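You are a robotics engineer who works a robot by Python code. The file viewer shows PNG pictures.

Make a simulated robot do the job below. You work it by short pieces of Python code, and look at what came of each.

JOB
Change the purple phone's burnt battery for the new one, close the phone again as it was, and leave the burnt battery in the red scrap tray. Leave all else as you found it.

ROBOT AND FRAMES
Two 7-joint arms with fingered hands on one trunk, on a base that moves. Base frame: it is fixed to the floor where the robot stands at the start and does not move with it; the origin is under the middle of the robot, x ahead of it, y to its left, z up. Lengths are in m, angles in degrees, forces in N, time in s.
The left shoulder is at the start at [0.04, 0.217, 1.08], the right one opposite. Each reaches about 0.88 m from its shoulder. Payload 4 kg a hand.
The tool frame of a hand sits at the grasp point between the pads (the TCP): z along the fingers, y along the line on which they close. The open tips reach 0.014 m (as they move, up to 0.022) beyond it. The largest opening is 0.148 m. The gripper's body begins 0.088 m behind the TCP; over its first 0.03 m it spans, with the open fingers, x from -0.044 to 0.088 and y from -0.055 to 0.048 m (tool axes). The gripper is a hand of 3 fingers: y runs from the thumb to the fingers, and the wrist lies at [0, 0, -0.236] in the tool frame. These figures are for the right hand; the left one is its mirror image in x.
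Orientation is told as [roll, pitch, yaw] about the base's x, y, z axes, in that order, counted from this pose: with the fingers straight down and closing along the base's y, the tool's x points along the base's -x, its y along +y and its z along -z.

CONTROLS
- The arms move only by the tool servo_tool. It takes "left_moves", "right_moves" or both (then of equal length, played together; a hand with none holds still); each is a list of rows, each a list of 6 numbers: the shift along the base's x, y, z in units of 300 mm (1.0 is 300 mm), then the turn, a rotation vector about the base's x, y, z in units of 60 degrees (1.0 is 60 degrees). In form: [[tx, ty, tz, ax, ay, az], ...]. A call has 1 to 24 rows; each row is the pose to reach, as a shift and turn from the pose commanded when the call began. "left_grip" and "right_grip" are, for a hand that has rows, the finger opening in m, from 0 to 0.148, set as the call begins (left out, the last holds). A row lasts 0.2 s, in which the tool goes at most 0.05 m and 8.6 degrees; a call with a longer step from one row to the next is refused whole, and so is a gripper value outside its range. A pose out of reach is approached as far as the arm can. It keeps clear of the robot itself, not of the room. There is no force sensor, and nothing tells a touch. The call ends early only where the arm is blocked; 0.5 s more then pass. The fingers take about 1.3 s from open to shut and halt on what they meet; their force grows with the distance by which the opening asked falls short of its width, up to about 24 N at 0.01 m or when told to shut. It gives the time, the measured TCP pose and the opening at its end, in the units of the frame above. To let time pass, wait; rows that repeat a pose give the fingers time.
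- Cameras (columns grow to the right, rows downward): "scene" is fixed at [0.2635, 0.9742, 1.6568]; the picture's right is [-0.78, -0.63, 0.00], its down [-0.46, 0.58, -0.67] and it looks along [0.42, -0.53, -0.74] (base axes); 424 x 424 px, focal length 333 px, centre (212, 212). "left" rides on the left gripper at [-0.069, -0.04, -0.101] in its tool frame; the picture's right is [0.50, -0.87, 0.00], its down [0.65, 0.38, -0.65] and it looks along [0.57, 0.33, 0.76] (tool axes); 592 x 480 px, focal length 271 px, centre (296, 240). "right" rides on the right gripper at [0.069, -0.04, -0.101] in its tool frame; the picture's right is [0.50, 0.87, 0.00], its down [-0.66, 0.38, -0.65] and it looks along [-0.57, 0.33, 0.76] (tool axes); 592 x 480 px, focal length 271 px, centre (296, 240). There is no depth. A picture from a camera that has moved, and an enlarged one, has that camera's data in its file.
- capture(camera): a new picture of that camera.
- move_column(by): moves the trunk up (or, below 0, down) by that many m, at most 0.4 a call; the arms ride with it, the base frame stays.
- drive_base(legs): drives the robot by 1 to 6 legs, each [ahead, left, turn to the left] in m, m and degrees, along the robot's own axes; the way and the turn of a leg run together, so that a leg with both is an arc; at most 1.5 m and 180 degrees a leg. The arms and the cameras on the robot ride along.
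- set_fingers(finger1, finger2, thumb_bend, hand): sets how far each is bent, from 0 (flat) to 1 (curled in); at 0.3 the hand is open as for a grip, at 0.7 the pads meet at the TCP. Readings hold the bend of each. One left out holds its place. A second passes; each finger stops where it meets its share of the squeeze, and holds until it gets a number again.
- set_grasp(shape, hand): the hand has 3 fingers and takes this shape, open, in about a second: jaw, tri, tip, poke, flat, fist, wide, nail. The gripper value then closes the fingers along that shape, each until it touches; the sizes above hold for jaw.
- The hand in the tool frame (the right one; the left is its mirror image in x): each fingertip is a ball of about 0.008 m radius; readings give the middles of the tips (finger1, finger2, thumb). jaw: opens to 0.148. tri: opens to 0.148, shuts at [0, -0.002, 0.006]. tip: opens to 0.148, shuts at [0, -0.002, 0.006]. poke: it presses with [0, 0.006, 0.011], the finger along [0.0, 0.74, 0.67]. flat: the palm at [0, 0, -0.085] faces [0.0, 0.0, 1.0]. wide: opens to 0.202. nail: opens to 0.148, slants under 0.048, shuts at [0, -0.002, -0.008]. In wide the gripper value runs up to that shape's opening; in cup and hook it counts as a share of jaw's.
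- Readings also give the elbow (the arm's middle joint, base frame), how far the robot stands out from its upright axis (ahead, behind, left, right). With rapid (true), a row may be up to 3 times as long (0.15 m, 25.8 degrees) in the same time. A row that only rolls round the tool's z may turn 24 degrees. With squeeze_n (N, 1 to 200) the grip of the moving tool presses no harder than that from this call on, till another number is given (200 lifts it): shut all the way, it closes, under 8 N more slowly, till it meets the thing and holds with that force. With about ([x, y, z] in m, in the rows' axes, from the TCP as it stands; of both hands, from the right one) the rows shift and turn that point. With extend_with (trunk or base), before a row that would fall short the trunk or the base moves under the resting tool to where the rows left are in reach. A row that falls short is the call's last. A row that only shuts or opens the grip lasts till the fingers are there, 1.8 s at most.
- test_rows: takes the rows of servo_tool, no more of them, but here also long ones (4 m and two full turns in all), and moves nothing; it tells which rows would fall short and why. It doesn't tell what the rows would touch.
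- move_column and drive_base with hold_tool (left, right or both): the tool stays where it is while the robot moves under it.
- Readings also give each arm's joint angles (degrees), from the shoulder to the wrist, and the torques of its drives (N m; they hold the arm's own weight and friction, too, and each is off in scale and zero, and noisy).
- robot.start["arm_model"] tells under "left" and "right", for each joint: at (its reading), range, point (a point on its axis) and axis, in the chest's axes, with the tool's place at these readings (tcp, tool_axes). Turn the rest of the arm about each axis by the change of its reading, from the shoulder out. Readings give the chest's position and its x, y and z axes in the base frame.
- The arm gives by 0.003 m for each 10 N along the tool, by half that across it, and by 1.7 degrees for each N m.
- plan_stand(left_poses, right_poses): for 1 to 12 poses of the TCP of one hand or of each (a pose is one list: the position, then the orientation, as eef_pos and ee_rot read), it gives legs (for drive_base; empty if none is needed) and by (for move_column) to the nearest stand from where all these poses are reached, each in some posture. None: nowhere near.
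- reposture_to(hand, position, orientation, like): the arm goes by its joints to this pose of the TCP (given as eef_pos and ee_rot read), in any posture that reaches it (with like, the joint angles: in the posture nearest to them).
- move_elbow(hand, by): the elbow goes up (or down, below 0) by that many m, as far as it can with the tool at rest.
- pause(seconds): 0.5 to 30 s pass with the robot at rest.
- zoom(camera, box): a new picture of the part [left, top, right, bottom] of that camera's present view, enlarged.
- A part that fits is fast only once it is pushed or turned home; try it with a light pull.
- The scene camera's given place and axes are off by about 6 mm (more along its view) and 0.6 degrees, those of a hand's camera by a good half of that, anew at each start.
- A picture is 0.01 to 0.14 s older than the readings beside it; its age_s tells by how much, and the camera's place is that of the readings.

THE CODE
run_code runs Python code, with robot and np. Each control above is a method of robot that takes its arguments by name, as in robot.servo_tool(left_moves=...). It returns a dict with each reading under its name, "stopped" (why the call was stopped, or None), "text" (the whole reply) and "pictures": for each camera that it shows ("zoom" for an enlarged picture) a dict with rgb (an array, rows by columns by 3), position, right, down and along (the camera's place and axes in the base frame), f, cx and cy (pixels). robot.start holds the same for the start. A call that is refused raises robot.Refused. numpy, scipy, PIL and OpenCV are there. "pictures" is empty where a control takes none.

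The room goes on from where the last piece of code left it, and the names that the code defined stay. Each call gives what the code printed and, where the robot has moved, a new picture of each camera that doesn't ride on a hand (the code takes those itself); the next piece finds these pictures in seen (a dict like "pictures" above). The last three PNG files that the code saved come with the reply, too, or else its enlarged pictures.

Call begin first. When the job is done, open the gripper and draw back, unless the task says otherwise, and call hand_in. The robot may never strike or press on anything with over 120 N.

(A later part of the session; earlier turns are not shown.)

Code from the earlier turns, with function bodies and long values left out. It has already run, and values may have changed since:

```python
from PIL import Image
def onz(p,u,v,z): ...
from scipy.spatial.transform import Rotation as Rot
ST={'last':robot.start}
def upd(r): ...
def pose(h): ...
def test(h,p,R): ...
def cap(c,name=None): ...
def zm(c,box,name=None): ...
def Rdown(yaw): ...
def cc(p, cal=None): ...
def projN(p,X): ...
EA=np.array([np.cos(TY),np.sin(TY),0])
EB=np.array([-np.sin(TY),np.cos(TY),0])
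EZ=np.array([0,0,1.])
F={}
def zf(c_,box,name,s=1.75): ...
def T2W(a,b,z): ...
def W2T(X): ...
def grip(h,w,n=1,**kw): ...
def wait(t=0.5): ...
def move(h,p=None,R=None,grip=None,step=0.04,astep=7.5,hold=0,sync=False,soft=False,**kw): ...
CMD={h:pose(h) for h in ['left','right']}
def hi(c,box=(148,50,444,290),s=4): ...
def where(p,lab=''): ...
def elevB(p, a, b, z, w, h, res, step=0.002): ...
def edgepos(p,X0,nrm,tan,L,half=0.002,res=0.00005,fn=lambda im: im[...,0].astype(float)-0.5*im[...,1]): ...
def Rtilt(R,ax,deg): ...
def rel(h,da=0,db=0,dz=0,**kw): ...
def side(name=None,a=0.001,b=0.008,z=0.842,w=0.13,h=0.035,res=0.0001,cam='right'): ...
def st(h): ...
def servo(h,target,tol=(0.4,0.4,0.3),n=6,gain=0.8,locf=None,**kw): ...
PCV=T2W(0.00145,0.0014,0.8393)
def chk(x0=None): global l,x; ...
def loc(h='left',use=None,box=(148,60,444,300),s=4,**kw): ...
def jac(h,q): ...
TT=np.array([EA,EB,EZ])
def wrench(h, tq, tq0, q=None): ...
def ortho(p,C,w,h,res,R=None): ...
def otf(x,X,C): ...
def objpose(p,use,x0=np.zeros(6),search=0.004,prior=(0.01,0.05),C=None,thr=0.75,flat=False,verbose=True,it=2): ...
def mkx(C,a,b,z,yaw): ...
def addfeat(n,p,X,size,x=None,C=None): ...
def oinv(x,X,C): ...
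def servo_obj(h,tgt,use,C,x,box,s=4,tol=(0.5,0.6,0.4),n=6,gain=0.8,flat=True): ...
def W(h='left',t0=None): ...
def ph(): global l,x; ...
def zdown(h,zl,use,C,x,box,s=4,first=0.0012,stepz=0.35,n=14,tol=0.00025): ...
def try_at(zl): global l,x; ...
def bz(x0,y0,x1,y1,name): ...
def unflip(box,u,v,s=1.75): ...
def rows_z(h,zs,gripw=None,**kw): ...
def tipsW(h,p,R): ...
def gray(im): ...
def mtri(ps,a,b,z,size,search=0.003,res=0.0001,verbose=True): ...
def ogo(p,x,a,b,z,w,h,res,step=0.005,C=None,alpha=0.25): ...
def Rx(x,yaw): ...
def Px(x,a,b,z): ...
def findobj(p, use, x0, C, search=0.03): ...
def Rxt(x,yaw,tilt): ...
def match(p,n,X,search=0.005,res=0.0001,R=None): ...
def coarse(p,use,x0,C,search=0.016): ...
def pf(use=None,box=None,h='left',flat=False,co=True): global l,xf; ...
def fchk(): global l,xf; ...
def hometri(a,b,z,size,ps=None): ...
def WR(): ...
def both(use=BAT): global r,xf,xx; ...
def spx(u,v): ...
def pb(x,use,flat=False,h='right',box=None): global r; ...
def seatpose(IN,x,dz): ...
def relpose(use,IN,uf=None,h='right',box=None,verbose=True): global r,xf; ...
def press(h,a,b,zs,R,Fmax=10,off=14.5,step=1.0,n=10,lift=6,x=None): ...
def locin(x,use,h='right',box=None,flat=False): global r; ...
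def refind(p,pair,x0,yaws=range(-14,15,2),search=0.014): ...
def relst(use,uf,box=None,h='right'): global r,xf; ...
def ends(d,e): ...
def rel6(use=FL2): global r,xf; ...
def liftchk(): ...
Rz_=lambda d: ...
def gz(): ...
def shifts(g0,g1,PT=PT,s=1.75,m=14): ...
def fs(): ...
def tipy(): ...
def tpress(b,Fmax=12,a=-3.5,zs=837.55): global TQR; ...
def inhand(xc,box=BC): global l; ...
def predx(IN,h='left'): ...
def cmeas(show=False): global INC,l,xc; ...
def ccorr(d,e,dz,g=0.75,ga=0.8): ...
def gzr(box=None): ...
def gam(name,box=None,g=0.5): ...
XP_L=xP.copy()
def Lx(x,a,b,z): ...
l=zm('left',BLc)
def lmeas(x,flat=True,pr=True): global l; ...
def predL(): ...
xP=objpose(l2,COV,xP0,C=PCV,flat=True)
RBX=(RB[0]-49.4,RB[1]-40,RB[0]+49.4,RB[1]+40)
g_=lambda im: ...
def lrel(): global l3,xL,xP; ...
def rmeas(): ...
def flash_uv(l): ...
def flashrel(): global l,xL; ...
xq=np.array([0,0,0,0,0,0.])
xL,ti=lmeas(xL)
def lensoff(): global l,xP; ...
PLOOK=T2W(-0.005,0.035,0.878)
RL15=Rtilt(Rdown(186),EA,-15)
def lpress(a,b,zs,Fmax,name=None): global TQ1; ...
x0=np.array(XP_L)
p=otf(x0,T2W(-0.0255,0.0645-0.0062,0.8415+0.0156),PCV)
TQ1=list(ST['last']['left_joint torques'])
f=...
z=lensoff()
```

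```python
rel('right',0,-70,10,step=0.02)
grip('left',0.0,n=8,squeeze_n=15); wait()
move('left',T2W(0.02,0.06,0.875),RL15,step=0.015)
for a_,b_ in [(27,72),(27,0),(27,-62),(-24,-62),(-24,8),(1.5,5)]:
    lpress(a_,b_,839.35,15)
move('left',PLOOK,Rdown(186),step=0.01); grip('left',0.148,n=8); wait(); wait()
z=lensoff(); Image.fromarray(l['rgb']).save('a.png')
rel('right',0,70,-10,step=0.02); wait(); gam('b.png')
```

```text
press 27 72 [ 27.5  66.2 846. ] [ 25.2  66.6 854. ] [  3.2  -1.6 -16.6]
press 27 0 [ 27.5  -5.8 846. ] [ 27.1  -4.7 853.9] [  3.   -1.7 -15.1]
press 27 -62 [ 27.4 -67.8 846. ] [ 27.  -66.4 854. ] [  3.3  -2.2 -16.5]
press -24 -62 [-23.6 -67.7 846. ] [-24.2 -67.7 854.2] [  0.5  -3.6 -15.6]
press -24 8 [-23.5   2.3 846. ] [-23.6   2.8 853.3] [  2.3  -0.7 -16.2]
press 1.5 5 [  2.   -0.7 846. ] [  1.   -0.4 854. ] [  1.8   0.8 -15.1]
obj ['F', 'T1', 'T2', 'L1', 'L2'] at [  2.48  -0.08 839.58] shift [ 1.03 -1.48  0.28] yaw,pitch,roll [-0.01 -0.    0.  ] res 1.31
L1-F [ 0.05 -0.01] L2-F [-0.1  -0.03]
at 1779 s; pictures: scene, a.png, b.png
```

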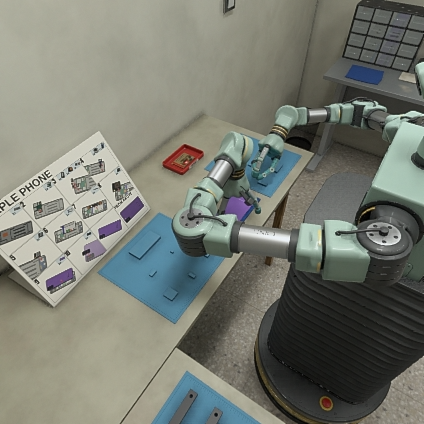

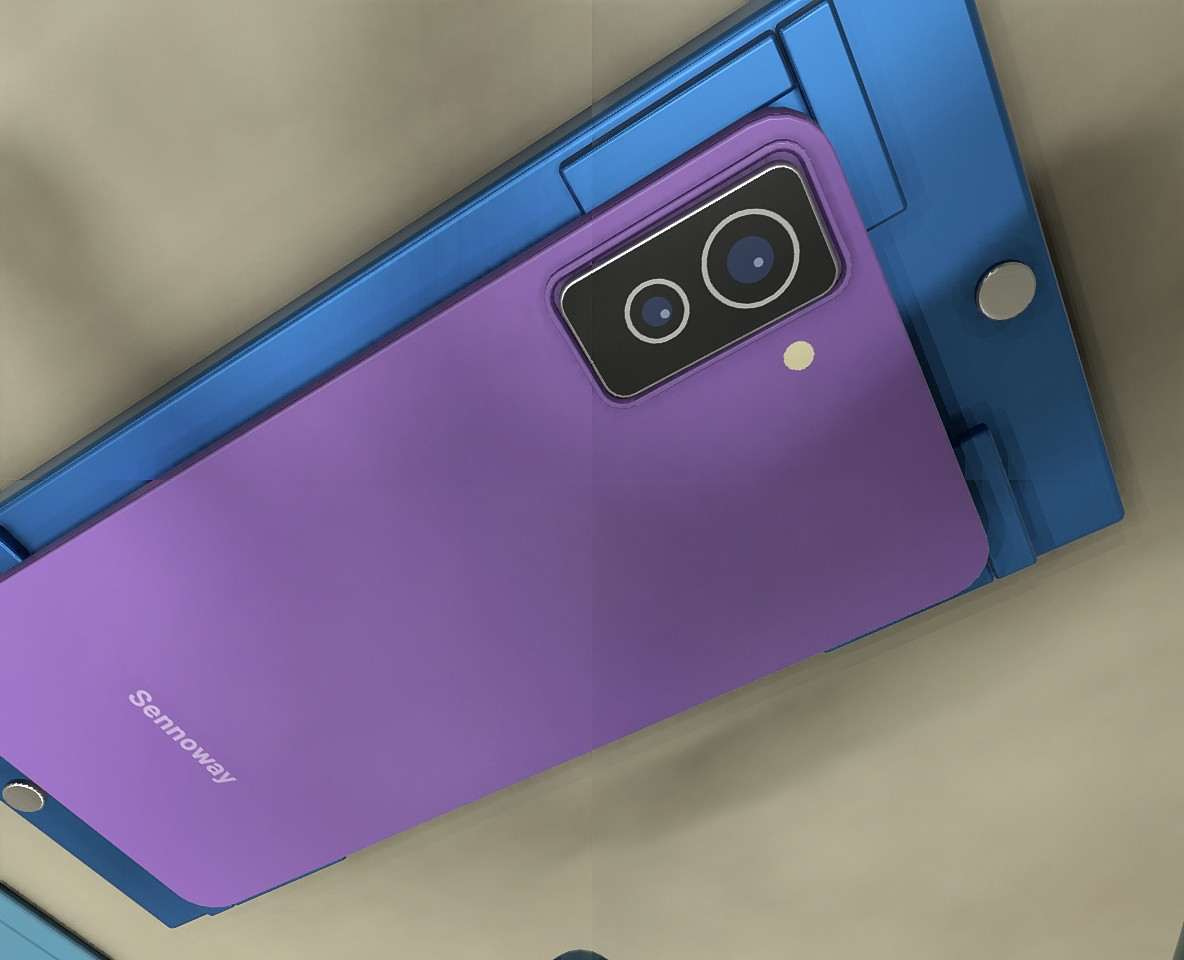

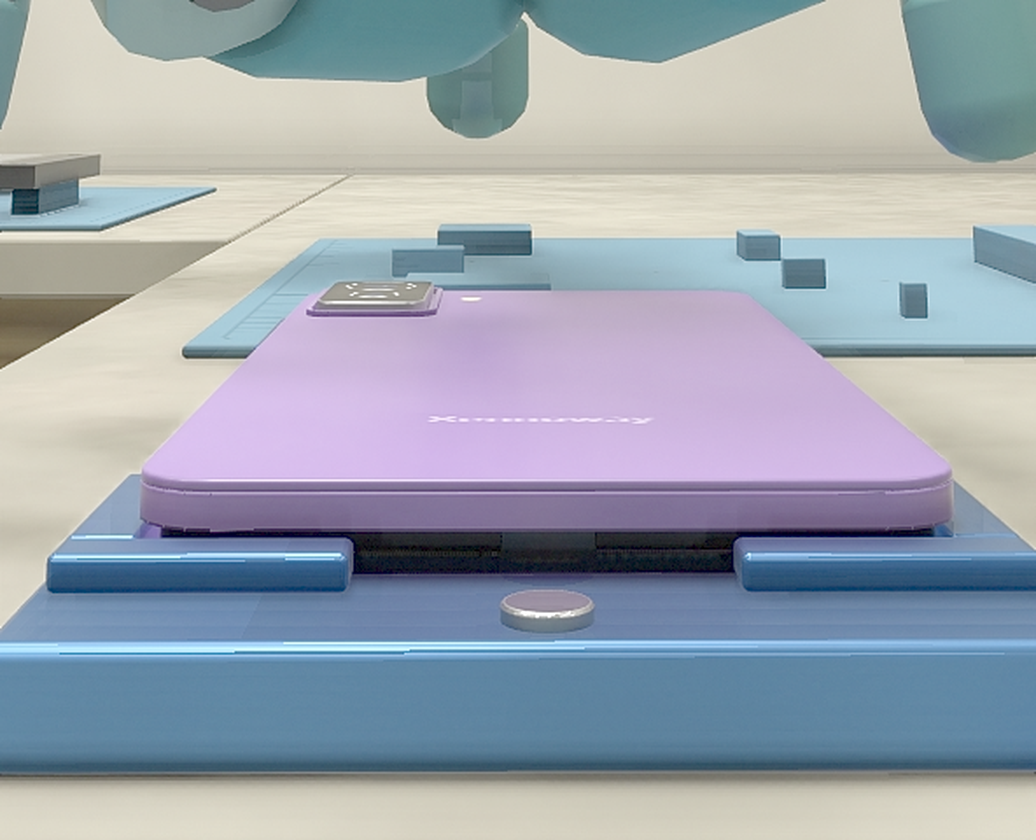

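```python
move('left',CMD['left'][0]+EZ*0.08,step=0.03)
move('left',T2W(-0.09,0.22,1.03),Rdown(186),step=0.03)
move('right',CMD['right'][0]+EZ*0.08-EB*0.03,step=0.03)
move('right',T2W(-0.06,-0.24,1.03),Rdown(6),grip=0.148,step=0.03); wait(); wait()
print(ST['last']['left_grip_width'],ST['last']['right_grip_width'])
s_now=cap('scene')['rgb']; s_0=robot.start['pictures']['scene']['rgb']
Image.fromarray(np.hstack([s_0,s_now])).resize((1696,848),Image.LANCZOS).save('a.png')
z=robot.zoom(camera='scene',box=[150,130,280,260])['pictures']['zoom']; Image.fromarray(z['rgb']).resize((900,900),Image.LANCZOS).save('b.png')
z=robot.zoom(camera='scene',box=[148,122,218,192])['pictures']['zoom']; Image.fromarray(z['rgb']).resize((800,800),Image.LANCZOS).save('c.png')
```

```text
0.148 0.147
at 1788 s; pictures: scene, a.png, b.png, c.png
```

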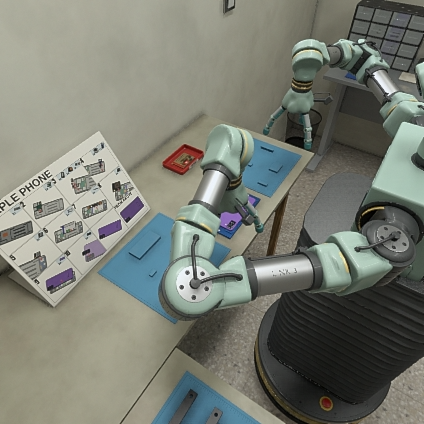

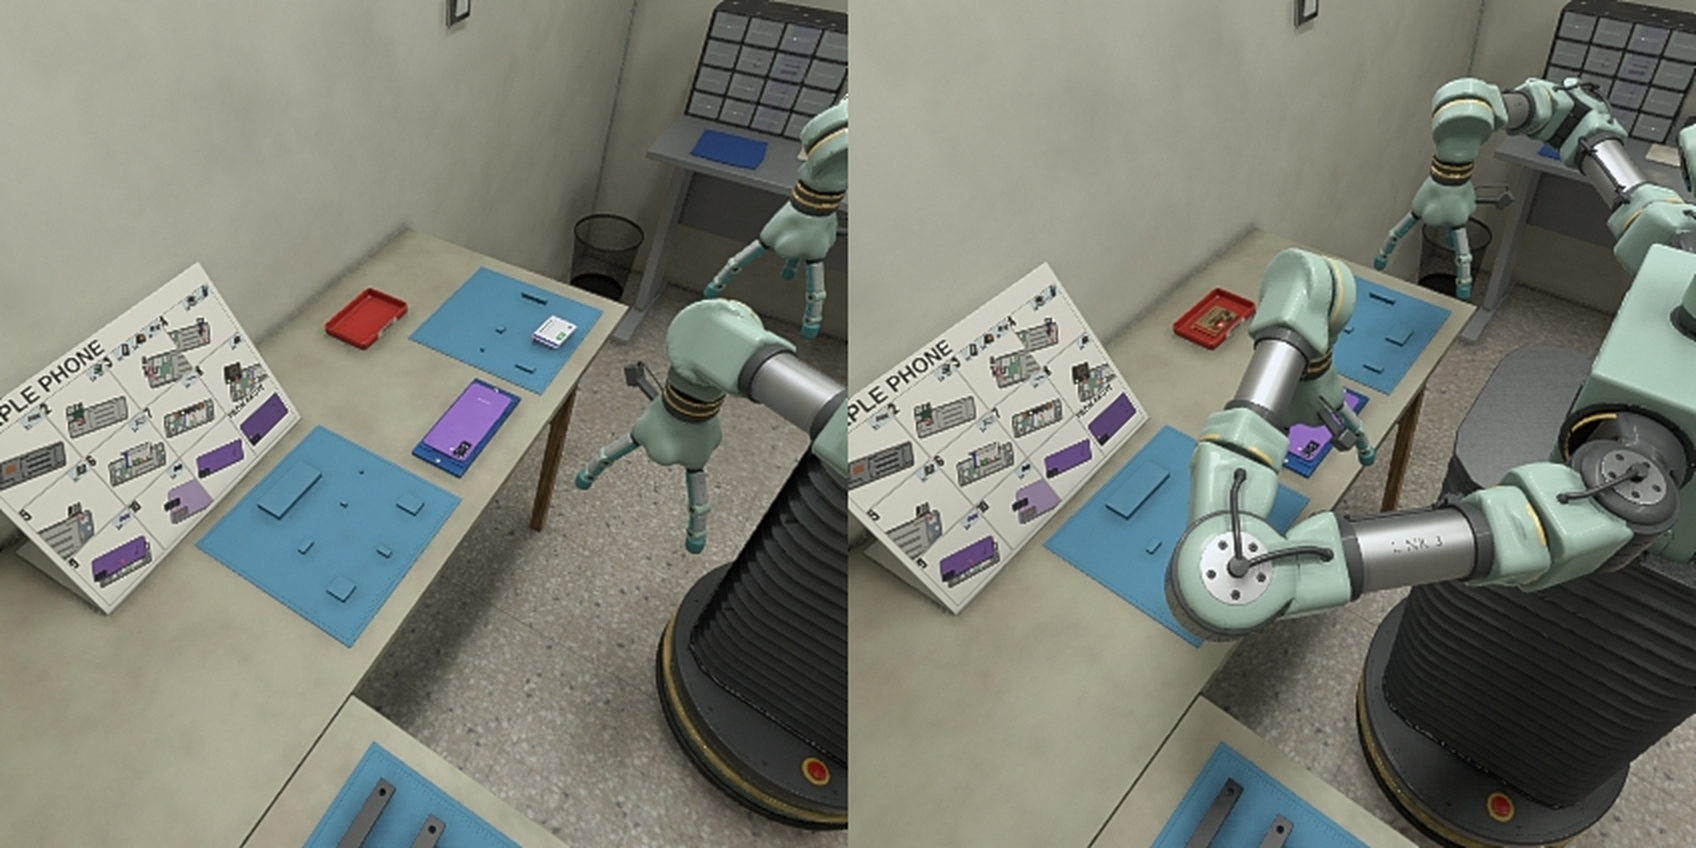

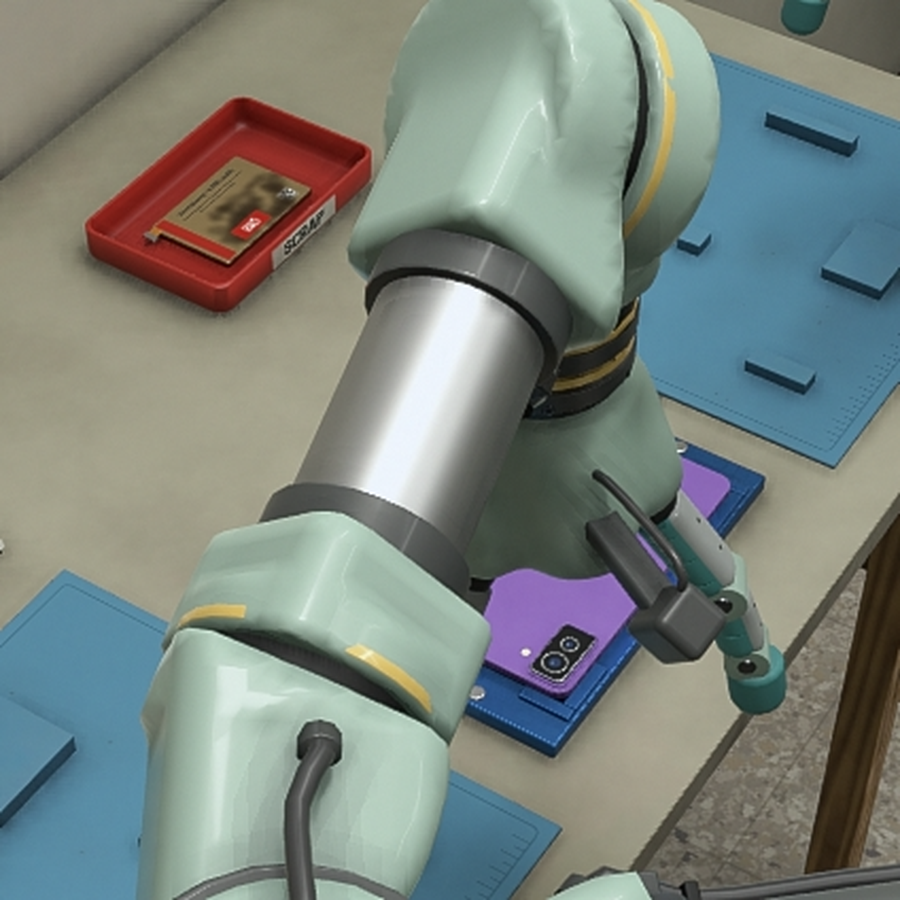

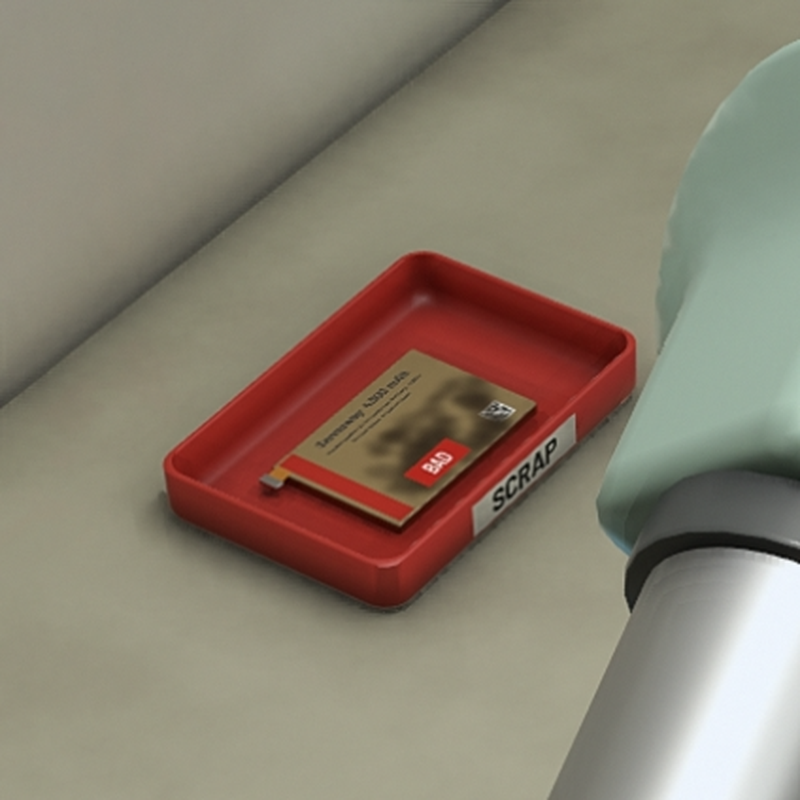

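```python
pq=T2W(-0.10,0.47,1.05)
print(test('left',pq,Rdown(186)))
move('left',pq,Rdown(186),step=0.03,soft=True); wait()
s_now=cap('scene')['rgb']
Image.fromarray(np.hstack([s_0,s_now])).resize((1696,848),Image.LANCZOS).save('a.png')
z=robot.zoom(camera='scene',box=[150,130,280,260])['pictures']['zoom']; Image.fromarray(z['rgb']).resize((900,900),Image.LANCZOS).save('b.png')
Image.fromarray(cap('left')['rgb'][::-1,::-1]).resize((888,720),Image.LANCZOS).save('c.png')
```

```text
every row is in reach
left fingertips at the last pose, as now bent (base frame): [[0.475, 0.741, 1.044], [0.614, 0.756, 1.044], [0.532, 0.871, 1.044]]
at 1791 s; pictures: scene, a.png, b.png, c.png
```

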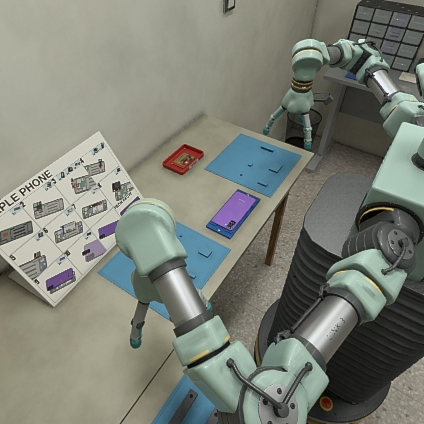

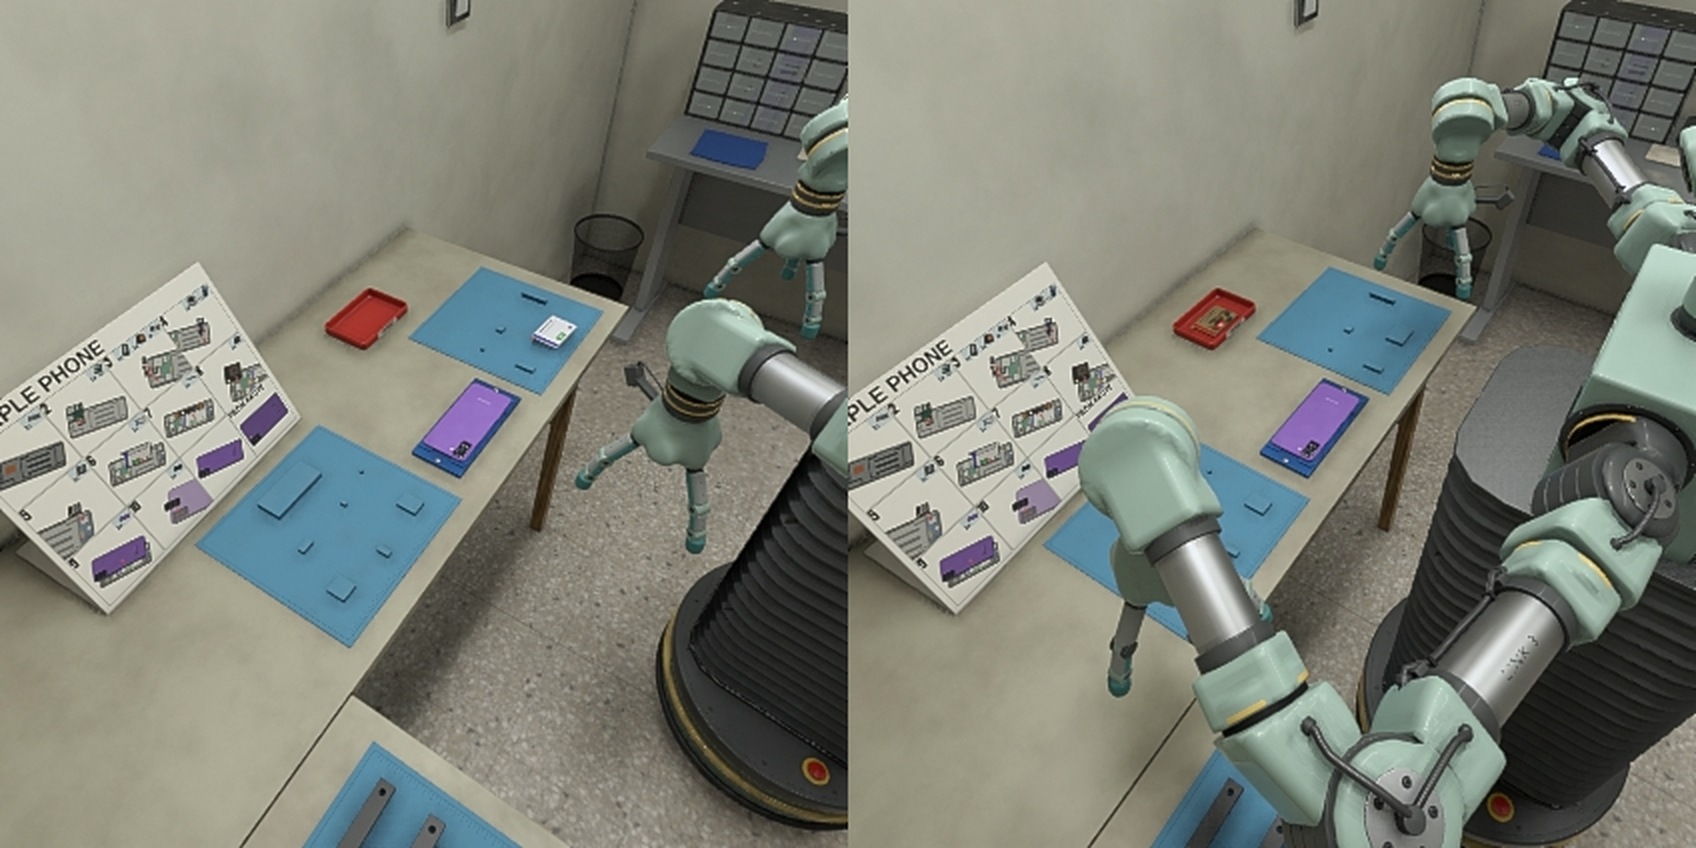

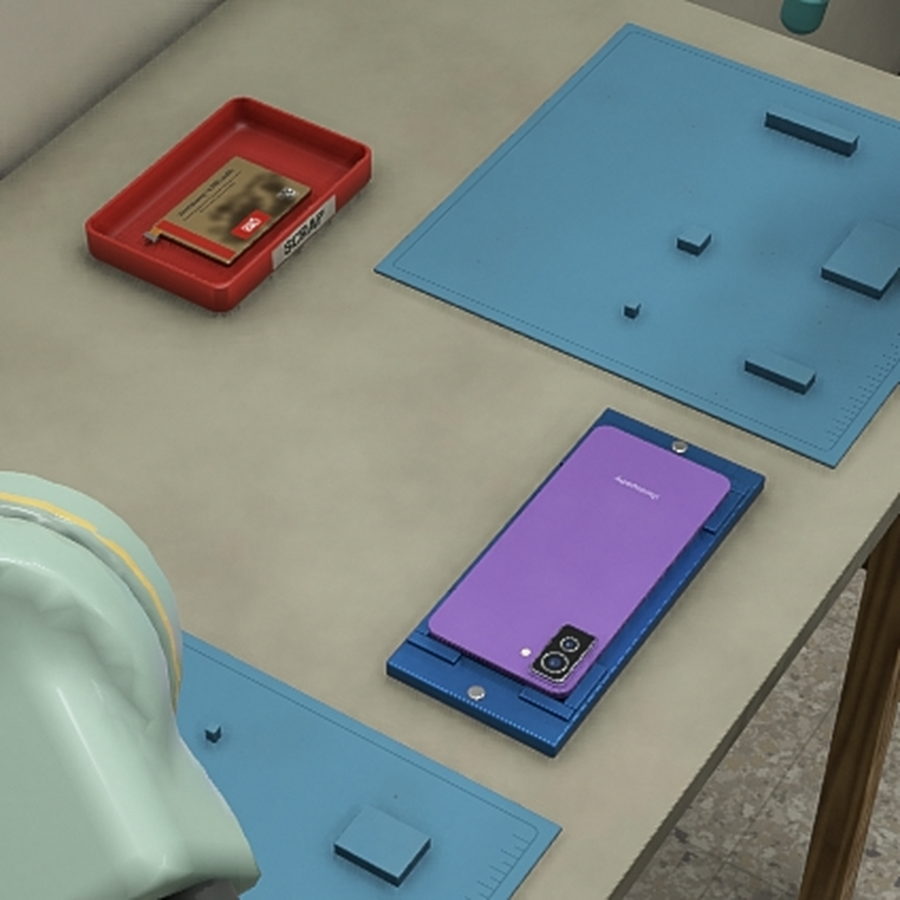

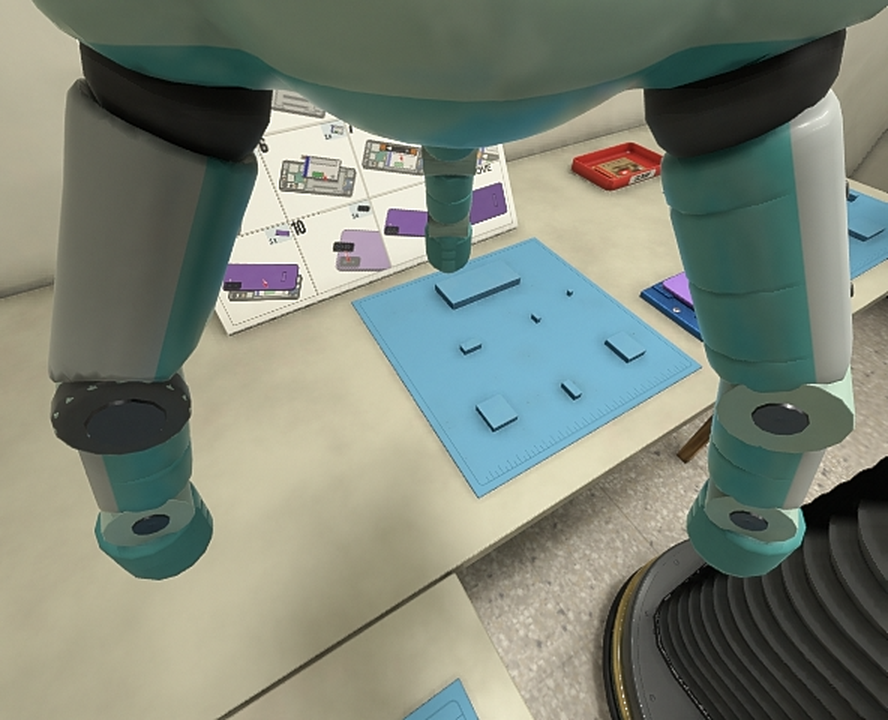

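Request:
hand_in()

```text
Handed in.
```

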